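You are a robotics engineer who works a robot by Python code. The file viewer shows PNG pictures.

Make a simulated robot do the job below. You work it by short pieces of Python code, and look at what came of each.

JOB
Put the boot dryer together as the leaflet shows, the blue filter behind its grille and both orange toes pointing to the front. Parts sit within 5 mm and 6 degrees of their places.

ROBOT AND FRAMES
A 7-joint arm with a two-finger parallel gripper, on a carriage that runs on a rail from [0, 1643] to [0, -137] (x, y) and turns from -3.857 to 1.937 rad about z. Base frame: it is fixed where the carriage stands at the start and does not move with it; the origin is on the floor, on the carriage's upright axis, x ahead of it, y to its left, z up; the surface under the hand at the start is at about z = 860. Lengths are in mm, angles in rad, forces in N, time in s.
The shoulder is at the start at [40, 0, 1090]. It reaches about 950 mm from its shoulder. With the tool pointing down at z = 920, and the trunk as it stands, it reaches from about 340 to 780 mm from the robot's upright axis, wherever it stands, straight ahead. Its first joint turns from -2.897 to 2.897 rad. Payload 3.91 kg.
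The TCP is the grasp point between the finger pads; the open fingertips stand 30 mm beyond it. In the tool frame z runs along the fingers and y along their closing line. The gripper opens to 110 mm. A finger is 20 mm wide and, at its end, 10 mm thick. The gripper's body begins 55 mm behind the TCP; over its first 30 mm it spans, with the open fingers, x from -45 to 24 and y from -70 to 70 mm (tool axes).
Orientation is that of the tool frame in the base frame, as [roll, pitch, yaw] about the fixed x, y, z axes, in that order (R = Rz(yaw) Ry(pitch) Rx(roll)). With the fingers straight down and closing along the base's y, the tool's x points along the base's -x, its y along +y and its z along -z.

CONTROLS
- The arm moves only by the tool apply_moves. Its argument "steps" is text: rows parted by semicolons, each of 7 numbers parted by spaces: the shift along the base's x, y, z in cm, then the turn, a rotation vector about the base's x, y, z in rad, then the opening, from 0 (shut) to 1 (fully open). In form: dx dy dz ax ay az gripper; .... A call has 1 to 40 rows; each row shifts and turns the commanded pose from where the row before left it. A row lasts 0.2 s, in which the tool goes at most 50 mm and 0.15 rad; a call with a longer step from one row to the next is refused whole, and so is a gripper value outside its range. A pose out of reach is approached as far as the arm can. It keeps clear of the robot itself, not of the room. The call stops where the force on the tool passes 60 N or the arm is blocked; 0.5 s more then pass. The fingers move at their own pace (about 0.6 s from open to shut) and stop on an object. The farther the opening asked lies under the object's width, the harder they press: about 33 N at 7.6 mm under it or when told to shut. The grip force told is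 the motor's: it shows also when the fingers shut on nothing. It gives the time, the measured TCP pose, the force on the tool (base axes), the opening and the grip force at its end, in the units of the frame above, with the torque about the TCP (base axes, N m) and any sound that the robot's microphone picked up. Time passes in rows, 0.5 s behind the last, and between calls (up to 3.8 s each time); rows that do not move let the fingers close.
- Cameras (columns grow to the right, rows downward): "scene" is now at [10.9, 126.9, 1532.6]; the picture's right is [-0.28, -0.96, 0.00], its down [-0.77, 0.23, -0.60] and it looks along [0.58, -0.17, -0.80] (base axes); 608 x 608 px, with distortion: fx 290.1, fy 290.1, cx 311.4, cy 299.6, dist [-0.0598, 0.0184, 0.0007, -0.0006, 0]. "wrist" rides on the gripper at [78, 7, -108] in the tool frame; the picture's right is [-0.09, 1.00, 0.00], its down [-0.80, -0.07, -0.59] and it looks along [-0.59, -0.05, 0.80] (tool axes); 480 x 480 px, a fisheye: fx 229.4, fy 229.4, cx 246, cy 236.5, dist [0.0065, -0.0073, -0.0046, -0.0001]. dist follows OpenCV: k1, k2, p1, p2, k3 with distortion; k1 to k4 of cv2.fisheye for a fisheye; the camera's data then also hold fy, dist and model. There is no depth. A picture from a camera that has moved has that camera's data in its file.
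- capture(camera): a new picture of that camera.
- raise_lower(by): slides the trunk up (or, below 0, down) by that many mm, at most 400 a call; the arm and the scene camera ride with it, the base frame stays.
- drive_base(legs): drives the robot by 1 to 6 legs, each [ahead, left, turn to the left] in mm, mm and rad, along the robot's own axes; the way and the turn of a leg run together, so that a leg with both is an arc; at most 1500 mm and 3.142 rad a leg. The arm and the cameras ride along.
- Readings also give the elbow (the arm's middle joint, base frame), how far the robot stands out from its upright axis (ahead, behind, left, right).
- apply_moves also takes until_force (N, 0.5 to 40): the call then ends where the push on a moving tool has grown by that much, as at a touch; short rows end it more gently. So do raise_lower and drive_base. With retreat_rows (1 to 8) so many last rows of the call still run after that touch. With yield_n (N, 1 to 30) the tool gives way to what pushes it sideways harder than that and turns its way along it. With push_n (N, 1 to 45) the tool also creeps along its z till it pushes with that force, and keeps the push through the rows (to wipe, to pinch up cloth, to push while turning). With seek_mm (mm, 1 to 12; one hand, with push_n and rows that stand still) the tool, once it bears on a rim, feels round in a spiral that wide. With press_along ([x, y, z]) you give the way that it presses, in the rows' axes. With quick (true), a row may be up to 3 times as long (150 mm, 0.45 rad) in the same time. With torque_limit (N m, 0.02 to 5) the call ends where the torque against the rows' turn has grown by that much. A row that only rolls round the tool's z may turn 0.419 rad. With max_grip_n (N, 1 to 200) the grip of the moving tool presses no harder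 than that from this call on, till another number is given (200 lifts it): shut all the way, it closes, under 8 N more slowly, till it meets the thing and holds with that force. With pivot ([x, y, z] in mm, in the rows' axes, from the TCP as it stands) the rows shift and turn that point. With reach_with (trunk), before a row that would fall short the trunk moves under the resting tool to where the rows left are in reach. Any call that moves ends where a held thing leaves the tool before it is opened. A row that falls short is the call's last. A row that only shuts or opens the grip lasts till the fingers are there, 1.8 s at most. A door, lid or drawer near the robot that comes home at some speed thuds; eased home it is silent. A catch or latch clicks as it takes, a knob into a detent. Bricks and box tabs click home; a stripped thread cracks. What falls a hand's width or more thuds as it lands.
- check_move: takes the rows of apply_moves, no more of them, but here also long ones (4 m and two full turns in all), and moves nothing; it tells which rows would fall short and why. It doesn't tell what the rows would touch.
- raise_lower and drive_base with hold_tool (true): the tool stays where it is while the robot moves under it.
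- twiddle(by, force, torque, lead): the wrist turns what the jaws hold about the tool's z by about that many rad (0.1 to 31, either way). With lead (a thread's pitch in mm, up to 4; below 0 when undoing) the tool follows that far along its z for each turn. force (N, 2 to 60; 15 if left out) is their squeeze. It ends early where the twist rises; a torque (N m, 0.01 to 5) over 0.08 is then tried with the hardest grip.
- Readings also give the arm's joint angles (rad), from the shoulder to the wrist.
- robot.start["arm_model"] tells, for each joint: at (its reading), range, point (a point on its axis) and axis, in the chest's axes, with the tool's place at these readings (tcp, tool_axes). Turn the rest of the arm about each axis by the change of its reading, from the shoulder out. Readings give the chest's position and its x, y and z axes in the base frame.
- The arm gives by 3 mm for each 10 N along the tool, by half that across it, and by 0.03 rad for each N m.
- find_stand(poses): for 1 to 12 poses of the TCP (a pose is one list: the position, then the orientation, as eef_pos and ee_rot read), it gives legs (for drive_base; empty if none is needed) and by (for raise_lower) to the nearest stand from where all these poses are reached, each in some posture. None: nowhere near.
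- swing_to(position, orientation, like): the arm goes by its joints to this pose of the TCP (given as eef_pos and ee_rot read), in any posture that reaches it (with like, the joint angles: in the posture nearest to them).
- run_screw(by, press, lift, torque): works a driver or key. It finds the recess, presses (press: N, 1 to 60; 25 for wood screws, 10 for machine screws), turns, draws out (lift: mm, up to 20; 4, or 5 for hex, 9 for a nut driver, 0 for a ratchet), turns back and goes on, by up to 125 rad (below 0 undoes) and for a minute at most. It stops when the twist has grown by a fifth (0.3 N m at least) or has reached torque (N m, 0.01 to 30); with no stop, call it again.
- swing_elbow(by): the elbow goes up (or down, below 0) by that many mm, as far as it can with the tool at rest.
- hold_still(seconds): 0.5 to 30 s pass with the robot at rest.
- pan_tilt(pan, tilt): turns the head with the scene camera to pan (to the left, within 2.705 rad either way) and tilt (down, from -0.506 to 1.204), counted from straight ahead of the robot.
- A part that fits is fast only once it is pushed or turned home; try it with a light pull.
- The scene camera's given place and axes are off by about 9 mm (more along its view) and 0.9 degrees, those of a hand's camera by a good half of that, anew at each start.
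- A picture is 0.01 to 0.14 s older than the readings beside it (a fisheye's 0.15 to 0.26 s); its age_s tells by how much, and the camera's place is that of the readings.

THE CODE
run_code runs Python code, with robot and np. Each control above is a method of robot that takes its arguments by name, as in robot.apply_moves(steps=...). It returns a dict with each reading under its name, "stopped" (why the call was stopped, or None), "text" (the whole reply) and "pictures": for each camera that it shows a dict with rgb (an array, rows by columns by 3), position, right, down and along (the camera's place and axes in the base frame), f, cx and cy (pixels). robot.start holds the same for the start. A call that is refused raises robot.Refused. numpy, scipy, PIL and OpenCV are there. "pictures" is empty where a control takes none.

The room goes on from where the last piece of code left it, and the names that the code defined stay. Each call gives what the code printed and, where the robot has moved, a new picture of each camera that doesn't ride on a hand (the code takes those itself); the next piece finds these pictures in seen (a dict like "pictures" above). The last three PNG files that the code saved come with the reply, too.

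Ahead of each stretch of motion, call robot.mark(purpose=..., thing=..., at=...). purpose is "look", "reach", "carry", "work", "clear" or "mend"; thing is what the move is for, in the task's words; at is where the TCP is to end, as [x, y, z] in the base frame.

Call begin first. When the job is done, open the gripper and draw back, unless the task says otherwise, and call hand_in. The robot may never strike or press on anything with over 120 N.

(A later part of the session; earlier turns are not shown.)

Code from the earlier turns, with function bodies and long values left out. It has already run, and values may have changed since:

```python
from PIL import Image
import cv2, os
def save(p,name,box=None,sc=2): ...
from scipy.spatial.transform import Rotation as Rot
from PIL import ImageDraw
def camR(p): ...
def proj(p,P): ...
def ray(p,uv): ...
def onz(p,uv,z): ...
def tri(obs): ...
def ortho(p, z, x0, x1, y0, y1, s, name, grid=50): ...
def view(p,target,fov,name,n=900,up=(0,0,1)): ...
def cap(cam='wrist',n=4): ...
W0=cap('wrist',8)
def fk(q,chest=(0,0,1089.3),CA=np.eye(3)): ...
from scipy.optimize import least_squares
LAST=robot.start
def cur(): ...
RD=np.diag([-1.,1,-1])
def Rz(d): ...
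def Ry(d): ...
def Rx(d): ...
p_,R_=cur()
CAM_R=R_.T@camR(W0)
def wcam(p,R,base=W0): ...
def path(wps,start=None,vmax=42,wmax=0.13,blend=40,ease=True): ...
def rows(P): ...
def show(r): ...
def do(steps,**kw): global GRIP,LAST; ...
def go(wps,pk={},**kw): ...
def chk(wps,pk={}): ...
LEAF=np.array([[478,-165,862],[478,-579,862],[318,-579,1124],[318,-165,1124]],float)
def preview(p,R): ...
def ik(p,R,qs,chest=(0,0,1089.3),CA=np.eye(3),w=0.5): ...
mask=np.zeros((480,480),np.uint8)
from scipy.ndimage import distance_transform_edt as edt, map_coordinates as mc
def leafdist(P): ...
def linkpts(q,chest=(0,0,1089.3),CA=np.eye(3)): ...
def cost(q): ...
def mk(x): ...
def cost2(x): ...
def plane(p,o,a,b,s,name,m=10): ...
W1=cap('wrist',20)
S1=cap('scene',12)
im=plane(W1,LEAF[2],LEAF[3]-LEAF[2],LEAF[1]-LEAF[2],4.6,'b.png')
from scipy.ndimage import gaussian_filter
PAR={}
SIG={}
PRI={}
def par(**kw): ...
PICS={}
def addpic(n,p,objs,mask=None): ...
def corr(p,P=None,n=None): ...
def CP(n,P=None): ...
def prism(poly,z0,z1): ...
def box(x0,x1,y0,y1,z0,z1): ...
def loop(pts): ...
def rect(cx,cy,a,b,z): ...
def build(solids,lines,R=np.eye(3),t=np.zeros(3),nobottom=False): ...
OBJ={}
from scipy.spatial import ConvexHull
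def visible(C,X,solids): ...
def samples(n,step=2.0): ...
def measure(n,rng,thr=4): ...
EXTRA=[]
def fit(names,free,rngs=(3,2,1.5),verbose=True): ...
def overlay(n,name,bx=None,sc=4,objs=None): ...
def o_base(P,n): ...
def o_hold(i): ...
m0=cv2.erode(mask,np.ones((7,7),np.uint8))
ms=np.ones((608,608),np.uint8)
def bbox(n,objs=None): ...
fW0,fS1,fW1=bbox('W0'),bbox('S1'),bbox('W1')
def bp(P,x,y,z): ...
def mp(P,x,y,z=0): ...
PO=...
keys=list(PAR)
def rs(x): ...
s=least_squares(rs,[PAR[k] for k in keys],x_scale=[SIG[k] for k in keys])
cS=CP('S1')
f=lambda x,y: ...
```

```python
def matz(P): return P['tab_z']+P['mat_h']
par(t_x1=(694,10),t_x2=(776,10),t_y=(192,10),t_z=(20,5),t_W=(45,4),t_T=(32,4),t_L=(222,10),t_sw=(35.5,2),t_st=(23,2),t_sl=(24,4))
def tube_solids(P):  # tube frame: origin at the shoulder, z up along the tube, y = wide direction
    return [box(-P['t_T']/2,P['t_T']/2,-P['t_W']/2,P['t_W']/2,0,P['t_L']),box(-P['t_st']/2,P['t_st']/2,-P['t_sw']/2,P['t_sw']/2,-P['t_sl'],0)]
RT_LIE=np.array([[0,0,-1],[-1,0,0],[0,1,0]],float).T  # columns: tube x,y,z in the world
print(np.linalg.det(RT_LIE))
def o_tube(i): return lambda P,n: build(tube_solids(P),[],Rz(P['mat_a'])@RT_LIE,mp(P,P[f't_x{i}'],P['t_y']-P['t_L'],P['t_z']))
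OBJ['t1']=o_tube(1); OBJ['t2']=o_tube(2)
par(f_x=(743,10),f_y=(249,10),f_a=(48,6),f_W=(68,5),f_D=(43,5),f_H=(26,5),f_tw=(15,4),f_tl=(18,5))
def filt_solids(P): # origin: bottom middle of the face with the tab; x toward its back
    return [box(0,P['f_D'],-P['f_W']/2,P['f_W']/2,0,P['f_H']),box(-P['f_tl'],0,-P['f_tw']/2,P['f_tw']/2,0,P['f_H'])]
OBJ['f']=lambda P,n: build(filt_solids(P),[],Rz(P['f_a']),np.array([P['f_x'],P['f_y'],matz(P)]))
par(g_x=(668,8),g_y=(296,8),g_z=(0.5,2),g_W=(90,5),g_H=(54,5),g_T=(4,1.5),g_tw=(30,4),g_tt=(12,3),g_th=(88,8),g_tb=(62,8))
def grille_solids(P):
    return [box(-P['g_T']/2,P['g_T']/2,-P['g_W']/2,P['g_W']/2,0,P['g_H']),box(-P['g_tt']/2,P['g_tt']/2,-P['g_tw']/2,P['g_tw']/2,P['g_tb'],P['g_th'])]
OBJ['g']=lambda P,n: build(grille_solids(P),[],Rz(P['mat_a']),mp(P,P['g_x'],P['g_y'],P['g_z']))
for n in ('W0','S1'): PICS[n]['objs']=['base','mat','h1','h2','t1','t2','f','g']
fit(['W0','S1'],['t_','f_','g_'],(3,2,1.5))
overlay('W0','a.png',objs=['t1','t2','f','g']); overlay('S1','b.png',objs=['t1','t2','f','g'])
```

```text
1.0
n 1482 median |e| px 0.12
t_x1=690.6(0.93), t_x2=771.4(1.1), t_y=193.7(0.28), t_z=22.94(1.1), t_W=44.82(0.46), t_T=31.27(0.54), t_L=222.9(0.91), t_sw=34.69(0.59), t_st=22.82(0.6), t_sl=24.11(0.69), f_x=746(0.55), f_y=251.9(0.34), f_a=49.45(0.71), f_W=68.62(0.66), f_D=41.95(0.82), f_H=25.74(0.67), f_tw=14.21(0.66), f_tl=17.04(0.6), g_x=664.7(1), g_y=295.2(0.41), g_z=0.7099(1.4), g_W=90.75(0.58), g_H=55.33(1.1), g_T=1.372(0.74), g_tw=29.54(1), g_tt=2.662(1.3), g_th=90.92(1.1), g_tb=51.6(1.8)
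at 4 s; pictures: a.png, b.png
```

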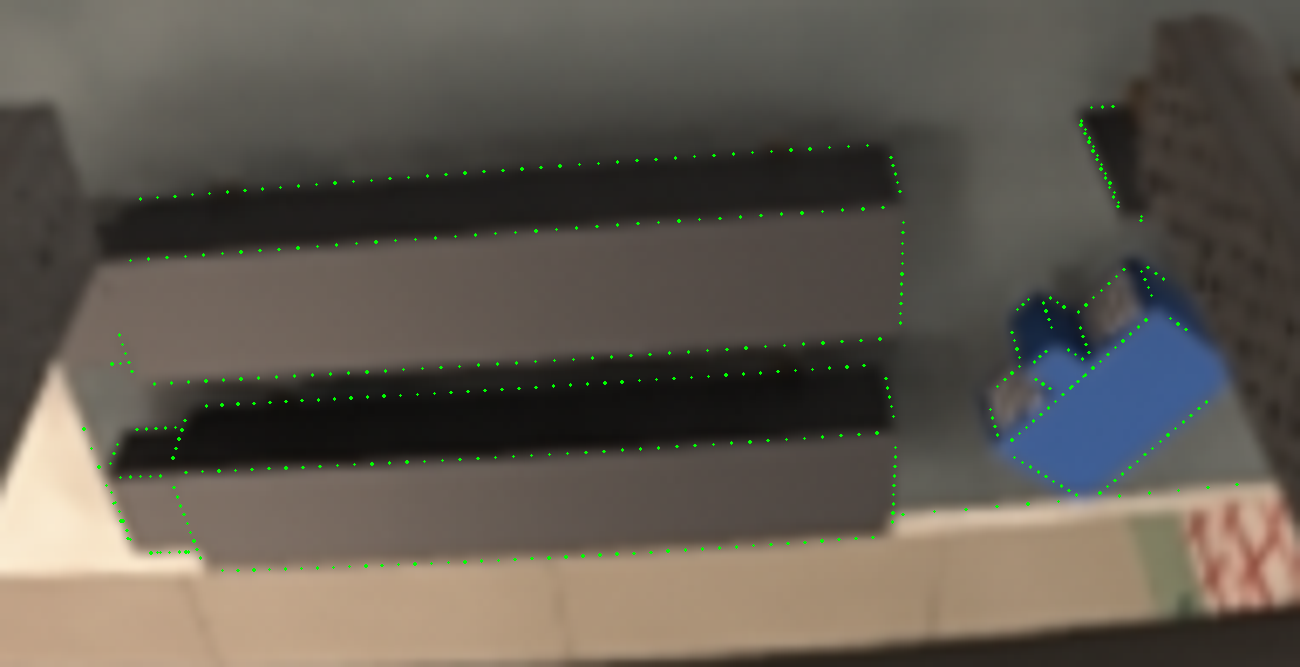

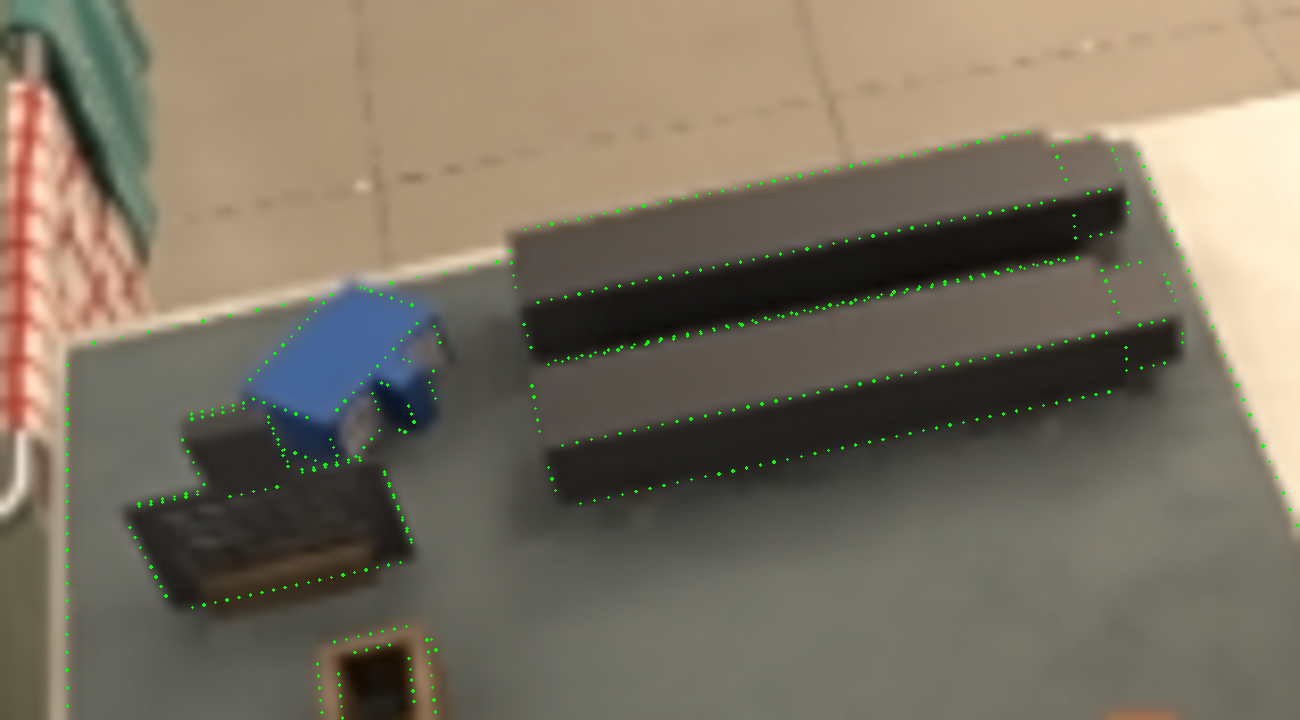

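```python
def Rtool(yaw,tilt): return Rz(yaw)@Ry(-tilt)@RD   # tool z leans toward heading 'yaw' by tilt
def mark(pu,th,at): robot.mark(purpose=pu,thing=th,at=[round(float(v),1) for v in at])
Rg=Rtool(PAR['f_a'],6); print(Rg[:,2])
tip=np.array([PAR['f_x'],PAR['f_y'],matz(PAR)+5])+Rz(PAR['f_a'])@[-12,0,0]
pg=tip-30*Rg[:,2]; pre=pg-65*Rg[:,2]; print(pg,pre)
r=chk([(pre,Rg,0.4),(pg,Rg,0.4)])
if 'every row' in r['text']:
    mark('reach','blue filter',pg)
    go([(pre,Rg,0.4)])
    W2=cap('wrist',10); S2=cap('scene',10)
    save(W2,'a.png',None,2.2); save(S2,'b.png',(335,195,455,300),10)
```

```text
[ 0.06795764  0.07942266 -0.9945219 ]
[736.12328816 240.40844192 900.16178508] [731.70604173 235.24596892 964.80570828]
23 rows
every row is in reach
{'stopped': None, 'time_s': 8.4, 'eef_pos': [731.3, 237.5, 962.4], 'ee_rot': [-3.14, 0.103, -2.276], 'ft_force': [0.4, 0.2, 0.2], 'ft_torque': [-0.02, 0.01, -0.03], 'gripper_width': 45.1, 'finger_force': 0.0, 'joint angles': [-0.103, 1.166, 0.637, 0.742, -0.559, 1.264, -0.347], 'elbow': [395.9, 59.8, 1213.8], 'chest position': [0.1, -0.2, 1089.3]}
  TEXT: ["joints allow a turn about the tool's z of: [3.665, -2.793]"]
at 9 s; pictures: scene, a.png, b.png
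```

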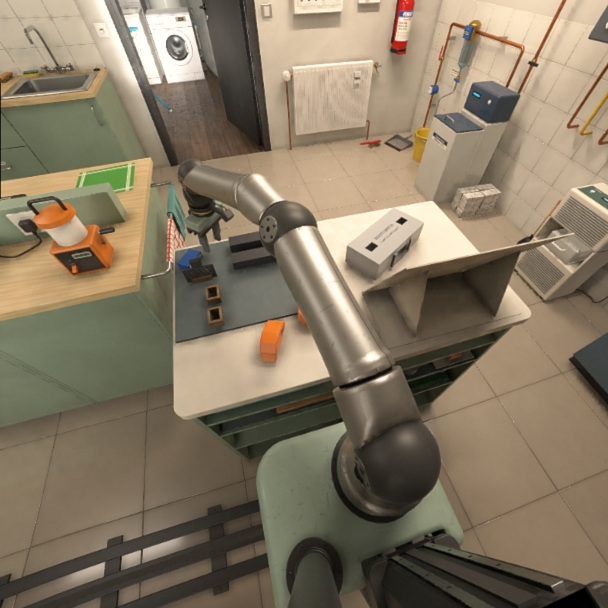

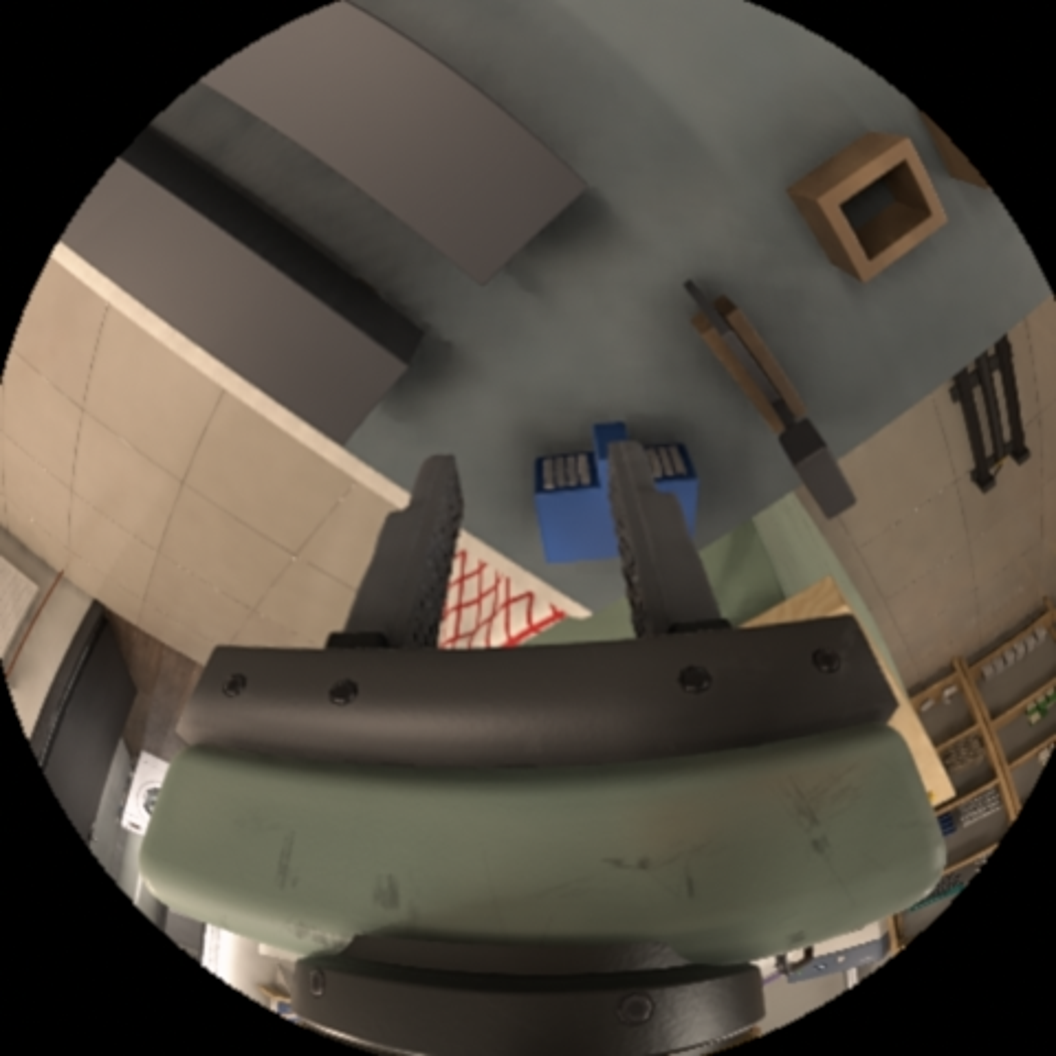

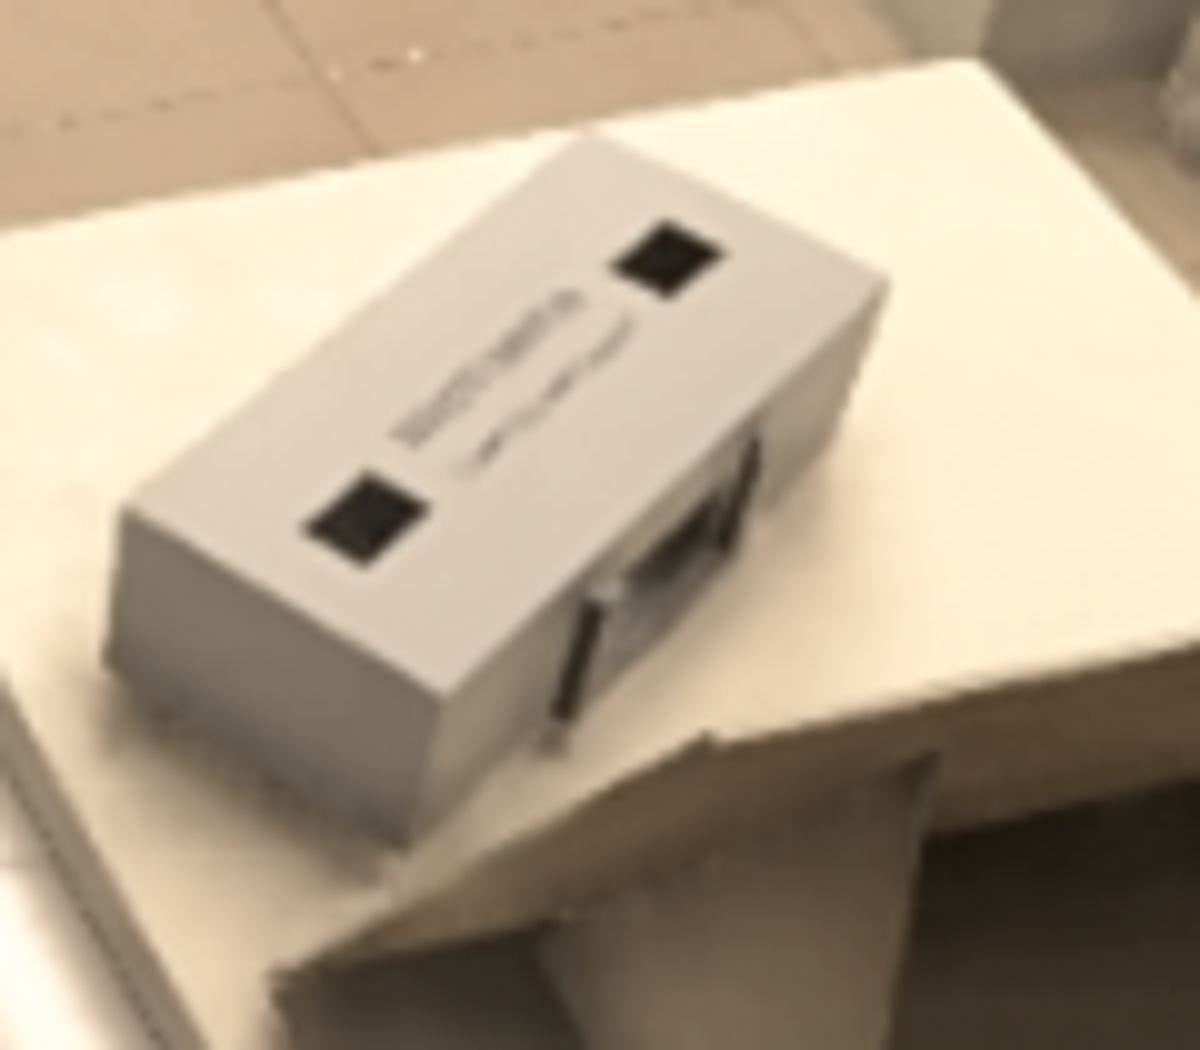

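```python
S2b=cap('scene',6); W2b=cap('wrist',6)
print(np.abs(W2b['rgb'].astype(int)-W2['rgb']).mean(), W2['position'],W2b['position'],wcam(*cur())['position'])
a=Image.fromarray(S1['rgb']).crop((170,225,250,305)).resize((640,640),Image.BICUBIC); b=Image.fromarray(S2b['rgb']).crop((170,225,250,305)).resize((640,640),Image.BICUBIC)
Image.fromarray(np.hstack([a,b])).save('a.png')
save(W2b,'b.png',(230,115,400,275),7)
c=corr(W2b)
for uv,z in [((594,425),865),((625,422),865),((535,490),891),((698,476),891),((546,562),891),((537,456),865),((686,443),865)]:
    print(uv,onz(c,np.array(uv)/2.2-.5,z).round(1))
```

```text
2.4658550347222223 [ 669.7  174.2 1063.5] [ 669.7  174.2 1063.5] [ 669.19651364  175.09478017 1062.69992781]
(594, 425) [733.5 277.2 865. ]
(625, 422) [722.3 285.9 865. ]
(535, 490) [764.2 270.1 891. ]
(698, 476) [708.7 314.5 891. ]
(546, 562) [792.8 305.7 891. ]
(537, 456) [763.9 271.1 865. ]
(686, 443) [708.3 315.2 865. ]
at 9 s; pictures: a.png, b.png
```

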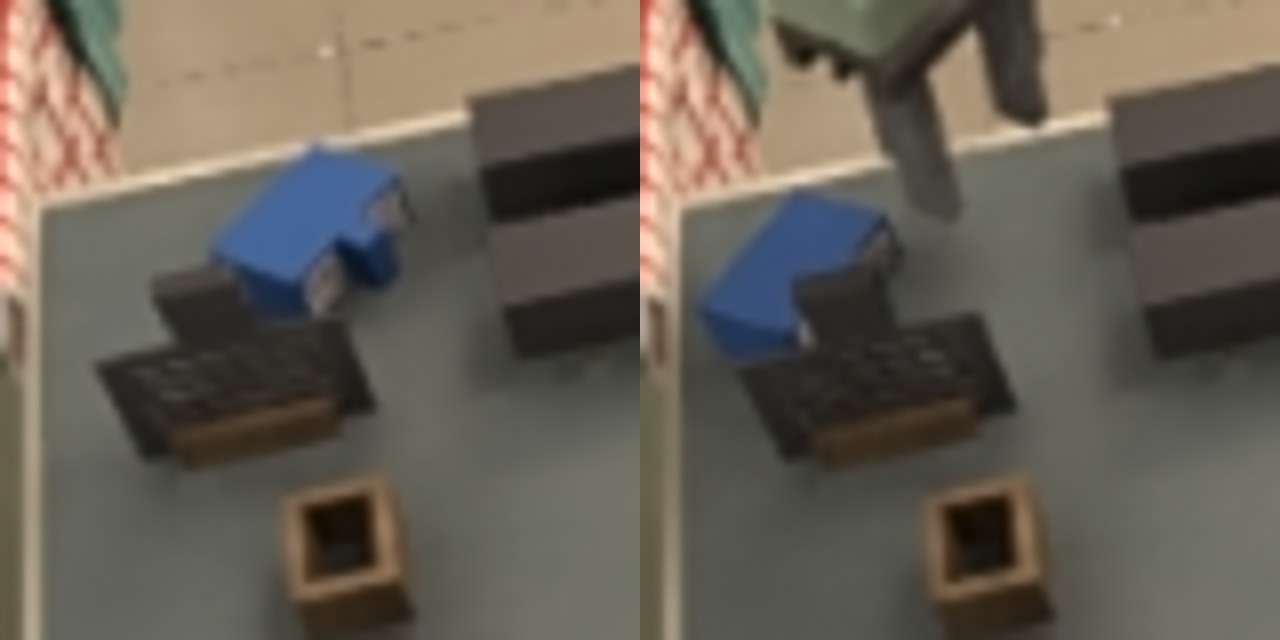

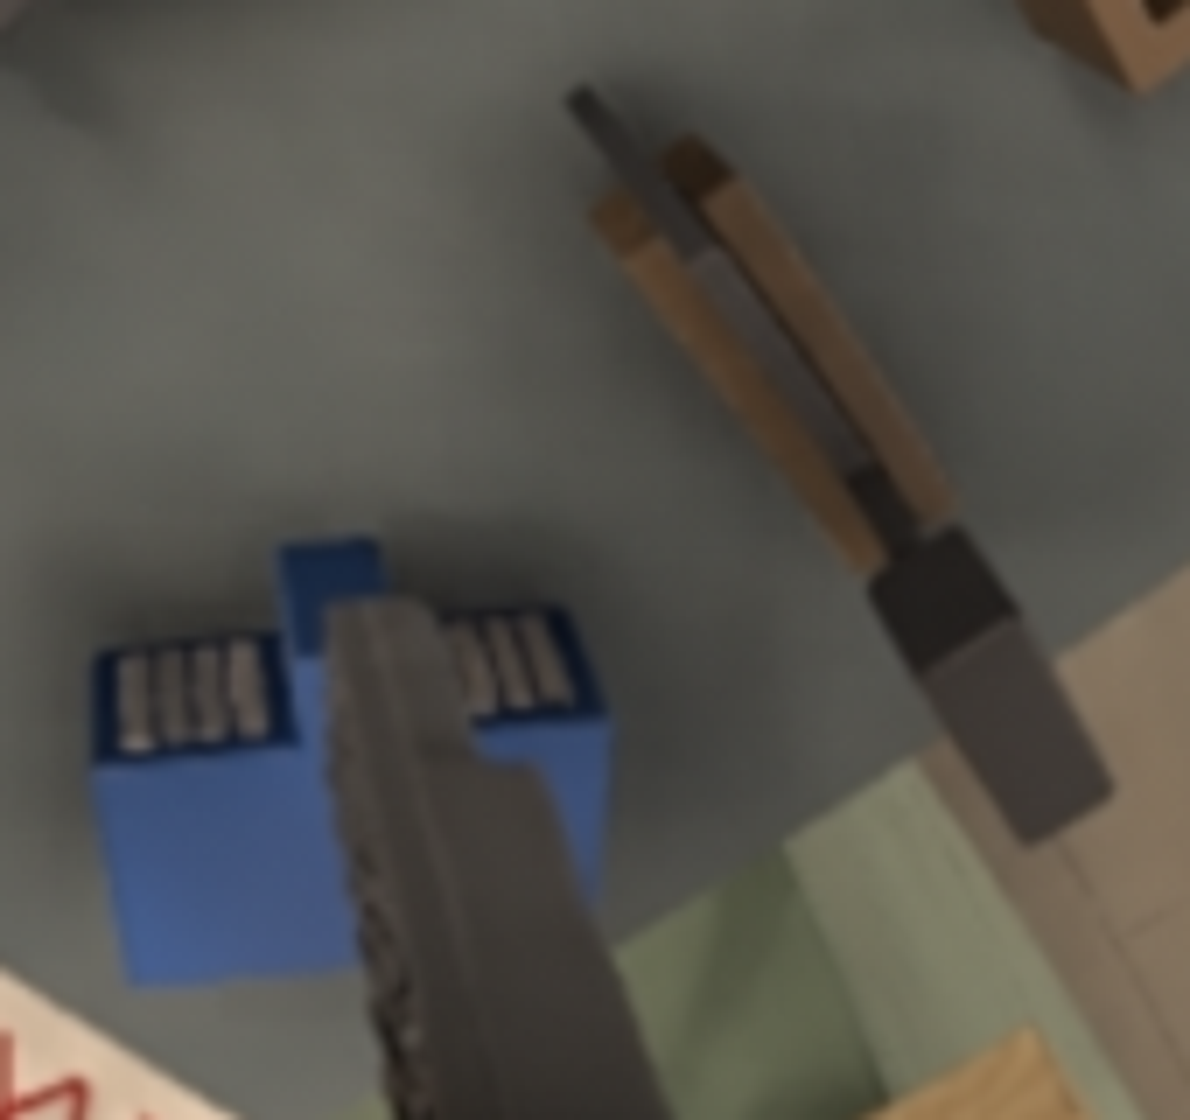

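```python
CAM_T=np.array([77.8,6.9,-108.3])
def toolcam(P=None): return corr(wcam(np.zeros(3),np.eye(3)),P)
def gmask(w):
    m=np.zeros((480,480),np.uint8); cv2.circle(m,(246,236),243,1,-1)
    cv2.fillPoly(m,[np.array([[0,330],[78,320],[95,290],[250,290],[392,276],[410,310],[480,320],[480,480],[0,480]])],0)
    c=toolcam()
    for s in (1,-1):
        for V in (box(-11,11,s*(w/2-1),s*(w/2+11),-55,31)[0],box(-12,12,s*(w/2-1),s*(w/2+20),-55,-2)[0]):
            cv2.fillConvexPoly(m,cv2.convexHull(proj(c,V).round().astype(np.int32)),0)
    return cv2.erode(m,np.ones((3,3),np.uint8))
par(f2_x=(736,5),f2_y=(292.5,5),f2_a=(51.4,3))
OBJ['f2']=lambda P,n: build(filt_solids(P),[],Rz(P['f2_a']),np.array([P['f2_x'],P['f2_y'],matz(P)]))
par(f_W=(71,3),f_D=(45,3),f_H=(26,3),f_tw=(14,2),f_tl=(14,3))
par(g_x=(665,8),g_y=(295,8),g_z=(0,0.2),g_W=(90,5),g_H=(54,5),g_T=(4,1.0),g_tw=(26,4),g_tt=(10,3),g_th=(86,8),g_tb=(66,8),g_lean=(0,2),g_a=(0,1))
OBJ['g']=lambda P,n: build(grille_solids(P),[],Rz(P['g_a'])@Ry(P['g_lean']),np.array([P['g_x'],P['g_y'],matz(P)+P['g_z']]))
addpic('W2',W2,['mat','h1','h2','t1','t2','f2','g'],gmask(45))
ms2=np.ones((608,608),np.uint8); cv2.fillPoly(ms2,[np.array([[180,150],[320,200],[362,300],[440,430],[340,430],[274,262],[256,228],[222,246],[198,250]])],0)
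addpic('S2',S2,['mat','h1','h2','t1','t2','f2','g','base'],ms2)
fit(['W2'],['g_','f2_'],(4,3),False)
fit(['W0','W1','S1','W2','S2'],[''],(3,2,1.5))
overlay('W2','a.png',(0,0,480,300),2.8); overlay('W2','b.png',objs=['f2','g'])
```

```text
n 2694 median |e| px 0.13
wt0=3.625(0.74), wr0=-0.002045(0.0015), wt1=-4.658(1.8), wr1=0.009688(0.0014), wt2=2.546(1.7), wr2=-0.005445(0.0014), st0=-3.43(1.6), sr0=0.0002069(0.002), st1=2.017(2.4), sr1=-0.005603(0.0016), st2=-11.57(1.9), sr2=0.0007626(0.0015), tab_z=862.5(2.6), mat_h=3.909(1.4), mat_x0=461.1(0.69), mat_x1=822.9(0.95), mat_y0=-72.45(1.2), mat_y1=379.2(1.3), mat_a=0.1639(0.1), b_x=634.1(0.92), b_y=-300.7(0.69), b_a=30.94(0.1), b_L=263.6(0.67), b_D=121.1(0.37), b_H=66.26(1.7), b_s=86.34(0.23), b_sw=36.73(0.26), b_sd=24.39(0.25), h_x1=502.4(0.6), h_x2=583.7(0.64), h_y=266.9(0.66), h_H=22.53(0.54), h_a=51.12(0.29), h_b=38.54(0.22), h_ia=36.9(0.28), h_ib=24.96(0.21), t_x1=688.9(0.91), t_x2=769.1(0.95), t_y=192.7(1.2), t_z=22.88(0.84), t_W=44.78(0.31), t_T=31.44(0.44), t_L=221(0.8), t_sw=34.64(0.58), t_st=22.45(0.59), t_sl=24.69(0.66), f_x=744(0.95), f_y=252.1(0.79), f_a=47.71(0.69), f_W=70.74(0.35), f_D=43.83(0.58), f_H=25.15(0.42), f_tw=14.04(0.42), f_tl=16.15(0.33), g_x=663.1(0.73), g_y=296.4(0.73), g_z=0.05911(0.2), g_W=91.02(0.41), g_H=55.55(0.72), g_T=0.7184(0.3), g_tw=30.06(0.32), g_tt=11.74(0.12), g_th=85.22(0.55), g_tb=70.65(0.63), f2_x=735.9(0.8), f2_y=293.3(0.83), f2_a=52.11(0.39), g_lean=0.01512(0.18), g_a=-0.5166(0.25)
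at 9 s; pictures: a.png, b.png
```

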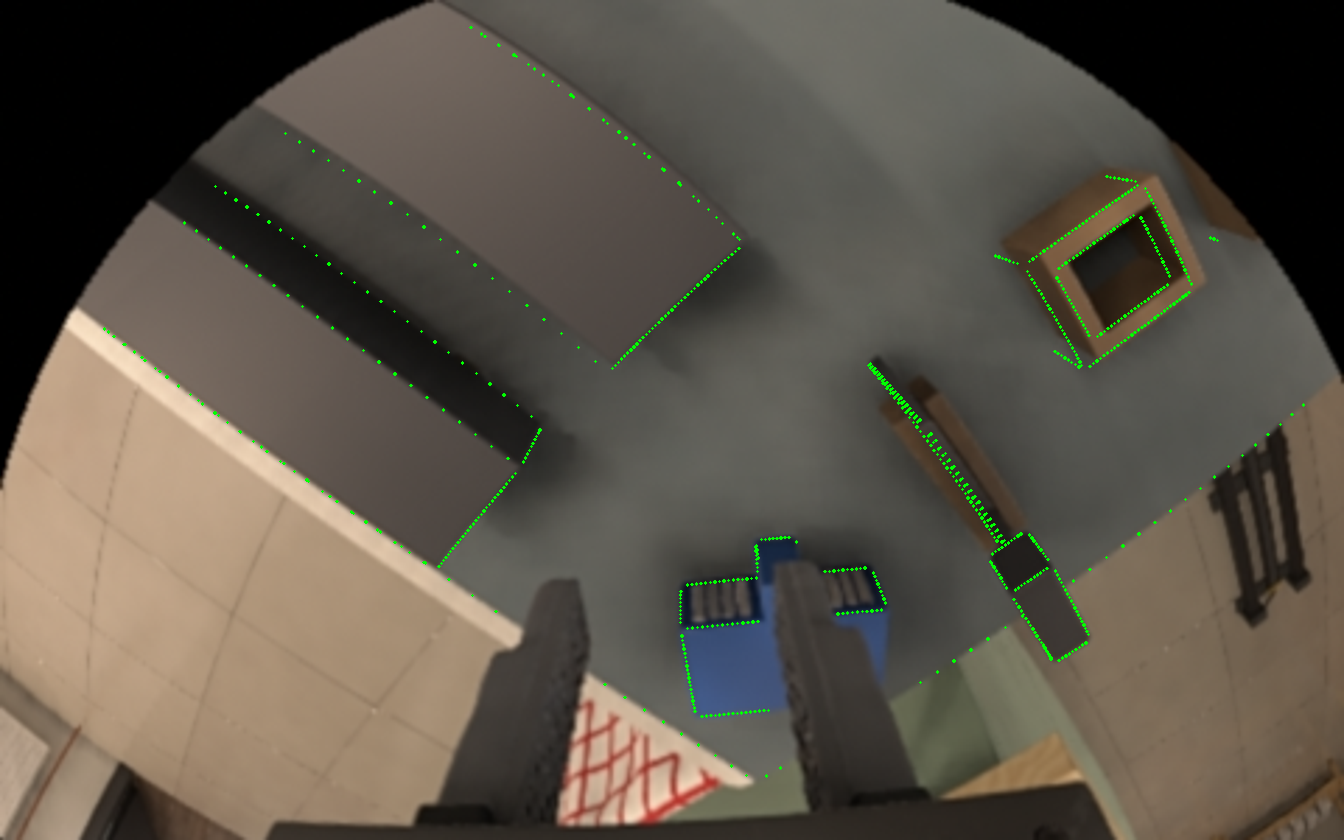

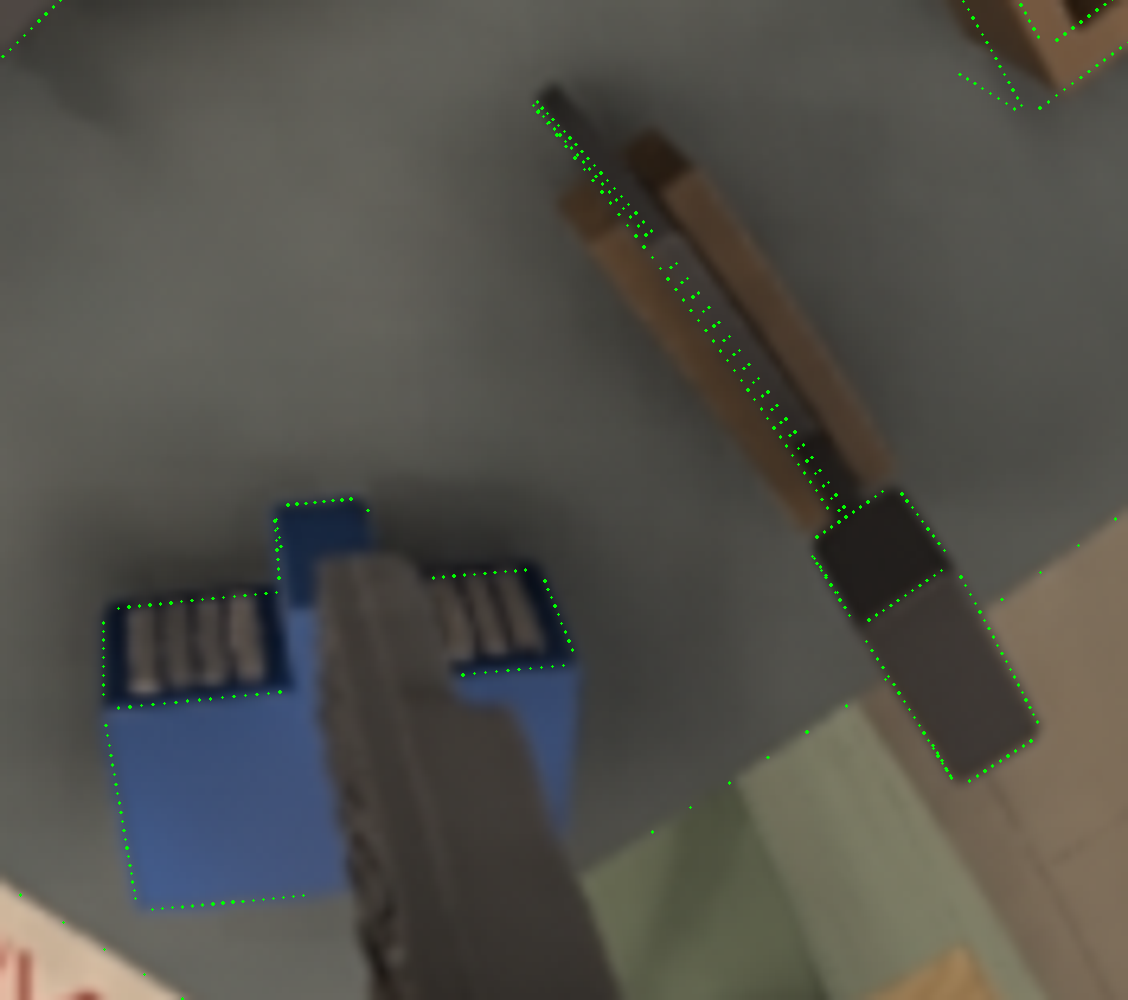

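```python
f28=lambda x,y:np.array([x,y])/2.8-.5
fS=lambda x,y:np.array((175+x/10-.5,215+y/10-.5))
PO+=[(lambda P:mp(P,P['h_x2'],P['h_y'],P['h_H']),dict(W2=f28(1127,268))),
(lambda P:mp(P,P['h_x2']+P['h_a']/2,P['h_y']-P['h_b']/2,0),dict(W2=f28(1001,243))),
(lambda P:mp(P,P['t_x1']-P['t_W']/2,P['t_y'],P['t_z']+P['t_T']/2),dict(W2=f28(746,238),S1=fS(582,487))),
(lambda P:mp(P,P['t_x1']+P['t_W']/2,P['t_y'],P['t_z']+P['t_T']/2),dict(W2=f28(615,363),S1=fS(560,385))),
(lambda P:mp(P,P['t_x2']-P['t_W']/2,P['t_y'],P['t_z']+P['t_T']/2),dict(W2=f28(521,467),S1=fS(553,310))),
(lambda P:mp(P,P['t_x2']+P['t_W']/2,P['t_y'],P['t_z']+P['t_T']/2),dict(W2=f28(439,567),S1=fS(533,220)))]
keys=list(PAR)
s=least_squares(rs,[PAR[k] for k in keys],x_scale=[SIG[k] for k in keys]); 
PAR.update({k:v for k,v in zip(keys,s.x) if not k.startswith(('f_','f2_','g_'))}); print(np.round(s.fun[len(keys):]*.4,1))
print({k:round(PAR[k],4) for k in keys[:14]})
par(g_T=(4,0.15),g_tb=(70,3))
fit(['W0','S1','W2','S2'],['g_','f2_','f_','t_'],(4,3),False)
fit(['W0','W1','S1','W2','S2'],[''],(2,1.5))
overlay('W2','a.png',(0,0,480,300),2.8)
def fingers_overlay(p,w,name,bx=(120,170,380,310),sc=5):
    im=Image.fromarray(p['rgb']).crop(bx); im=im.resize((int(im.width*sc),int(im.height*sc)),Image.BICUBIC); im=Image.fromarray((255*(np.array(im)/255.)**0.6).astype(np.uint8)); d=ImageDraw.Draw(im); c=toolcam()
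    for s in (1,-1):
        V,E=box(-10,10,s*w/2,s*(w/2+10),-55,30)
        for i,j in E: d.line([tuple(x) for x in (proj(c,np.linspace(V[i],V[j],10))+.5-bx[:2])*sc],fill=(0,255,0))
    im.save(name)
fingers_overlay(W2,45.1,'b.png'); fingers_overlay(W1,109.9,'c.png',(90,170,400,310),4.5)
```

```text
[ 0.3  0.1 -0.   0.1  0.2 -0.1  0.   0.1  0.1  0.5  0.3 -0.  -0.3 -0.2
 -0.3 -0.3  0.1 -0.1  0.2 -0.3 -0.2  0.1 -0.1  0.1  0.1  0.  -0.3  0.
  0.1  0.1  0.1 -0.4 -0.1 -0.3 -0.2  0.   0.1  0.   0.2  0.1  0.   0.1
 -0.1  0.2 -0.2  0.2  0.  -0.1 -0.1  0.   0.2  0.2 -0.1  0.   0.1  0.2
  0.4  0.4 -0.1 -0.1 -0.3 -0.3 -0.2 -0.2  0.2 -0.1]
{'wt0': np.float64(1.5923), 'wr0': np.float64(-0.0029), 'wt1': np.float64(-4.7772), 'wr1': np.float64(0.0086), 'wt2': np.float64(1.7695), 'wr2': np.float64(-0.0035), 'st0': np.float64(-2.2674), 'sr0': np.float64(-0.0062), 'st1': np.float64(-3.4472), 'sr1': np.float64(-0.0053), 'st2': np.float64(-11.0466), 'sr2': np.float64(-0.0027), 'tab_z': np.float64(859.6733), 'mat_h': np.float64(3.3908)}
n 2669 median |e| px 0.13
wt0=1.04(0.73), wr0=-0.006023(0.0015), wt1=-6.213(1.8), wr1=0.008538(0.0014), wt2=2.045(1.7), wr2=-0.003835(0.0014), st0=-0.1299(1.5), sr0=-7.024e-05(0.0019), st1=-0.1556(2.4), sr1=-0.007113(0.0016), st2=-7.764(1.8), sr2=0.001443(0.0014), tab_z=865.1(2.6), mat_h=4.23(1.4), mat_x0=460.3(0.68), mat_x1=821(1), mat_y0=-72.57(1.2), mat_y1=376(1.3), mat_a=0.01891(0.1), b_x=631.3(0.91), b_y=-299.7(0.69), b_a=30.92(0.099), b_L=261.4(0.67), b_D=120(0.37), b_H=67.22(1.6), b_s=85.59(0.23), b_sw=36.36(0.26), b_sd=24.16(0.24), h_x1=501.2(0.59), h_x2=581.4(0.62), h_y=262.5(0.64), h_H=24.09(0.52), h_a=50.25(0.21), h_b=37.94(0.19), h_ia=36.65(0.21), h_ib=24.79(0.18), t_x1=688(0.7), t_x2=768.3(0.83), t_y=191.6(1.2), t_z=21.47(0.63), t_W=44.32(0.27),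 t_T=31.32(0.42), t_L=221(0.74), t_sw=34.5(0.59), t_st=22.56(0.58), t_sl=24.22(0.68), f_x=741.5(0.97), f_y=249.1(0.77), f_a=49.32(0.73), f_W=66.02(0.36), f_D=43.65(0.55), f_H=24.6(0.43), f_tw=14.66(0.7), f_tl=15.95(0.35), g_x=662.3(0.74), g_y=292.6(0.71), g_z=0.1135(0.2), g_W=89.8(0.48), g_H=52.52(0.68), g_T=3.848(0.12), g_tw=29.78(0.3), g_tt=11.6(0.12), g_th=83.04(0.55), g_tb=68.8(0.6), f2_x=734.7(0.81), f2_y=290.2(0.82), f2_a=51.66(0.57), g_lean=1.544(0.2), g_a=-0.2948(0.29)
at 9 s; pictures: a.png, b.png, c.png
```

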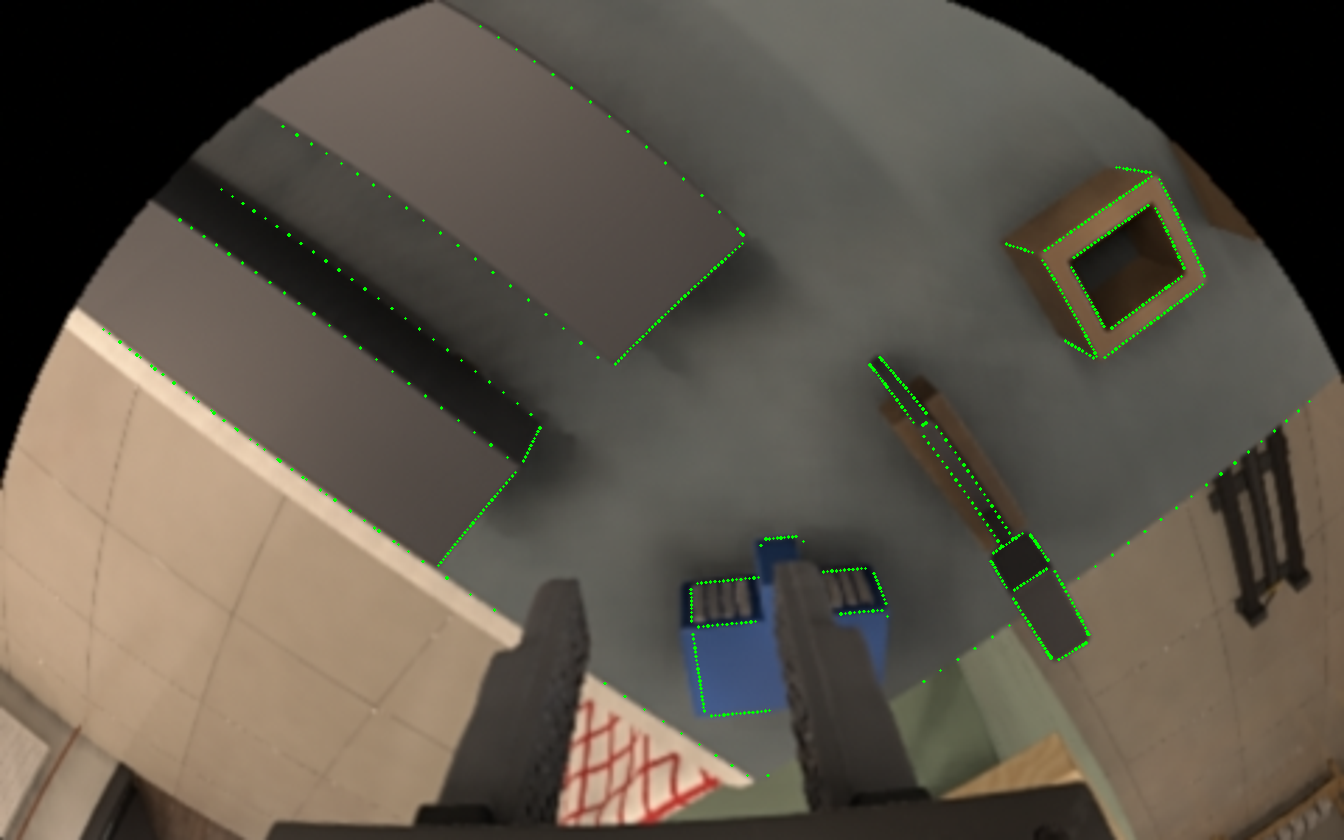

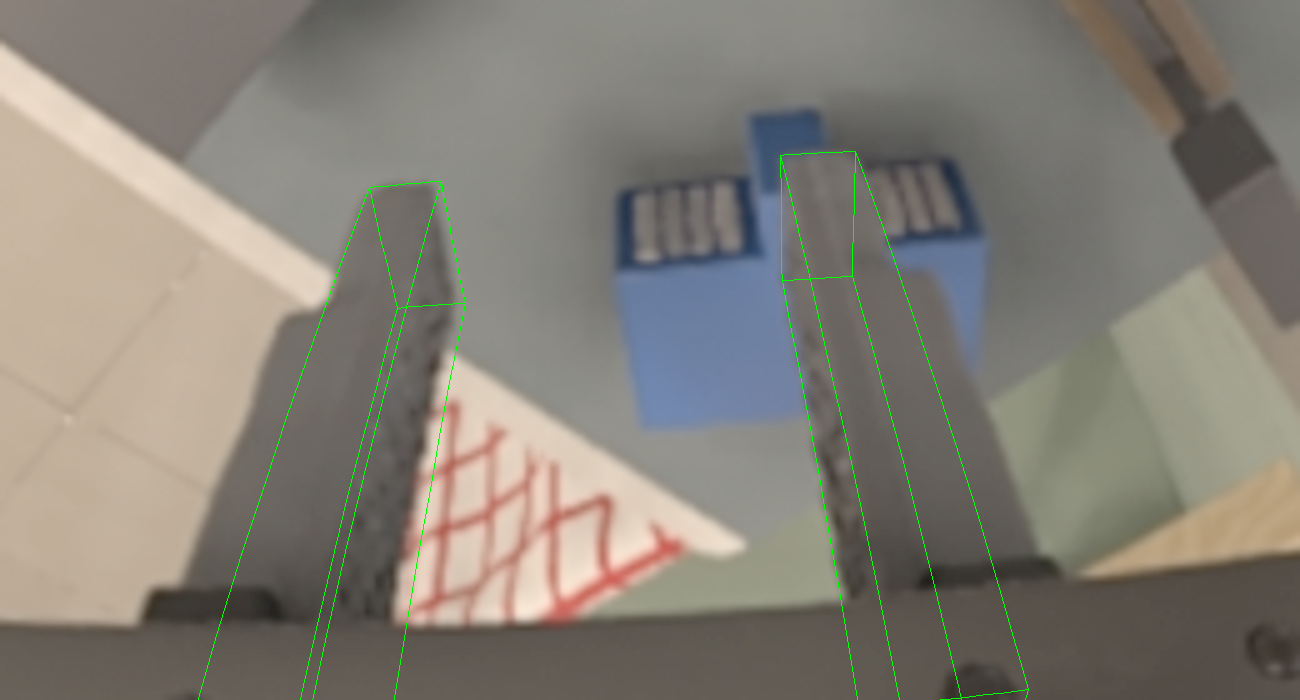

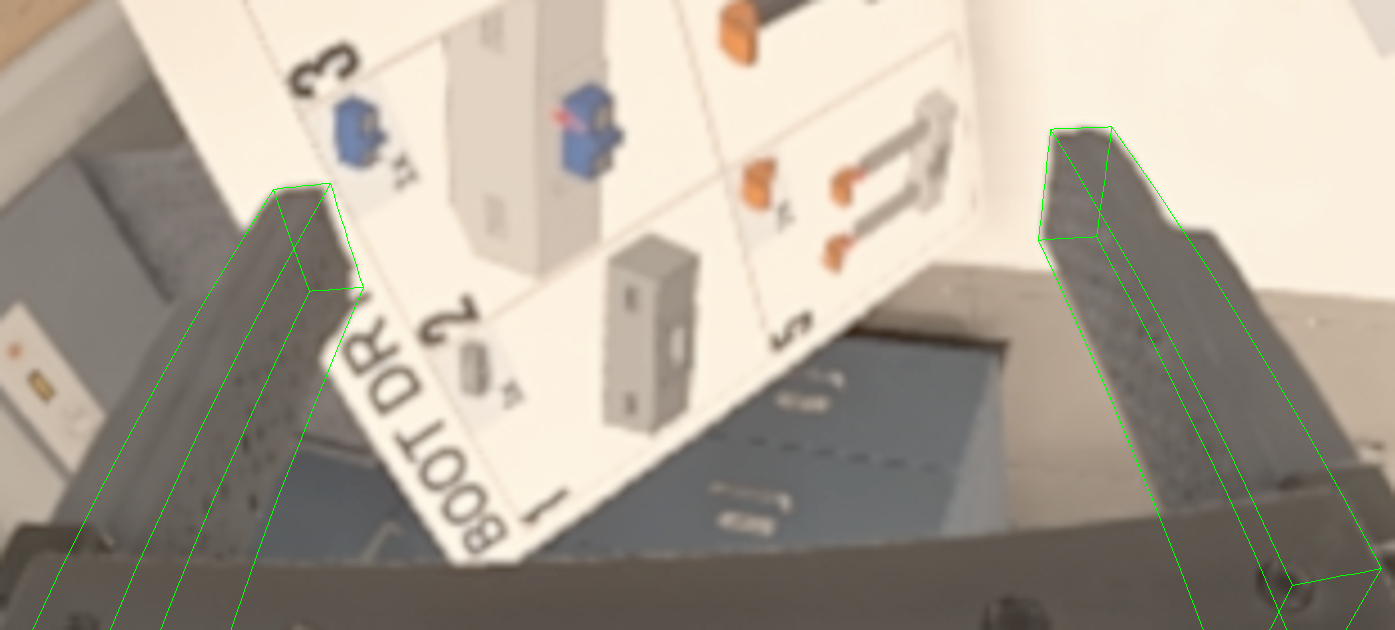

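```python
for n in ('W0','W1','W2'):
    t,R=PICS[n]['tool']; p=PICS[n]['p']; print(n,(R.T@(p['position']-t)).round(2),Rot.from_matrix(R.T@camR(p)@CAM_R.T).as_rotvec().round(4))
def toolpose(n,P=None):
    c=CP(n,P); tc=toolcam(P); R=camR(c)@camR(tc).T
    return c['position']-R@tc['position'],R
par(fi_y=(0.3,0.5),fi_z=(0.2,0.3),fi_x=(0.5,1),fi_o=(0,0.5))
def o_fing(P,n):
    w=PICS[n]['gw']/2; L=[]
    for s in (1,-1):
        yi=s*(w+P['fi_y']); yo=s*(w+10-P['fi_o']); z=30-P['fi_z']; x=10-P['fi_x']
        L+=[((10,yi+s*1.5,z),(10,yo-s*1.5,z)),((8,yi,z),(-8,yi,z)),((-x,yi,27),(-x,yi,-15)),((x,yo,27),(x,yo,8))]
    t,R=toolpose(n,P); return build([],L,R,t)
OBJ['fing']=o_fing
_samples=samples
def samples(n,step=2.0):
    pc=PICS[n]
    if 'fing' not in pc['objs']: return _samples(n,step)
    ob,m=pc['objs'],pc['mask']
    try:
        pc['objs']=[o for o in ob if o!='fing']; a=_samples(n,step); pc['objs']=['fing']; pc['mask']=None; a+=_samples(n,step)
    finally: pc['objs'],pc['mask']=ob,m
    return a
for n in ('W1','W2'): PICS[n]['objs']=PICS[n]['objs']+['fing']
PICS['W1']['mask']=gmask(110)
par(f_W=(70,0.7),f_tw=(14,0.7)); PAR.update(f2_x=736.2,f2_y=289)
EXTRA[:]=[lambda P:(P['tab_z']+P['mat_h']/2-860)/3]
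fit(['W0','W1','S1','W2','S2'],[''],(2,1.5))
overlay('W2','b.png',objs=['f2','g'])
```

```text
W0 [  77.      6.67 -108.8 ] [0. 0. 0.]
W1 [  77.32    8.82 -108.88] [-0.0001  0.0011 -0.0016]
W2 [  77.27    5.7  -109.63] [ 0.0015 -0.0013  0.0001]
n 2898 median |e| px 0.13
wt0=1.562(0.2), wr0=-0.005565(0.0013), wt1=-6.17(0.27), wr1=0.008185(0.0012), wt2=2.578(0.43), wr2=-0.003855(0.00081), st0=-0.5442(1.5), sr0=-0.0007477(0.0018), st1=-0.2022(1.6), sr1=-0.006816(0.0016), st2=-8.242(1), sr2=0.00156(0.0012), tab_z=863.6(1.5), mat_h=4.756(1.4), mat_x0=460.4(0.49), mat_x1=821.2(0.78), mat_y0=-72.55(1), mat_y1=376.6(1.1), mat_a=0.03081(0.077), b_x=631.6(0.47), b_y=-300.1(0.6), b_a=30.89(0.085), b_L=261.7(0.62), b_D=120.2(0.35), b_H=67.71(1.5), b_s=85.7(0.22), b_sw=36.39(0.26), b_sd=24.2(0.24), h_x1=501.2(0.37), h_x2=581.4(0.37), h_y=263(0.41), h_H=24.47(0.5), h_a=50.27(0.21), h_b=37.96(0.18), h_ia=36.64(0.21), h_ib=24.78(0.18), t_x1=687.9(0.48), t_x2=768.4(0.64), t_y=191.9(1), t_z=21.81(0.62), t_W=44.26(0.26), t_T=31.39(0.42), t_L=221.1(0.72), t_sw=34.54(0.6), t_st=22.56(0.59), t_sl=24.21(0.67), f_x=742.5(0.74), f_y=249(0.51), f_a=47.93(0.67), f_W=69.77(0.31), f_D=43.52(0.54), f_H=24.8(0.42), f_tw=13.88(0.37), f_tl=15.99(0.33), g_x=662.4(0.5), g_y=293(0.5), g_z=0.1147(0.2), g_W=89.91(0.47), g_H=53(0.67), g_T=3.848(0.12), g_tw=29.77(0.3), g_tt=11.59(0.12), g_th=83.43(0.53), g_tb=69.21(0.58), f2_x=736.5(0.56), f2_y=289.7(0.56), f2_a=51.83(0.38), g_lean=1.522(0.19), g_a=-0.3268(0.28), fi_y=0.6114(0.12), fi_z=0.1653(0.29), fi_x=0.7306(0.22), fi_o=-0.2138(0.22)
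at 9 s; pictures: b.png
```

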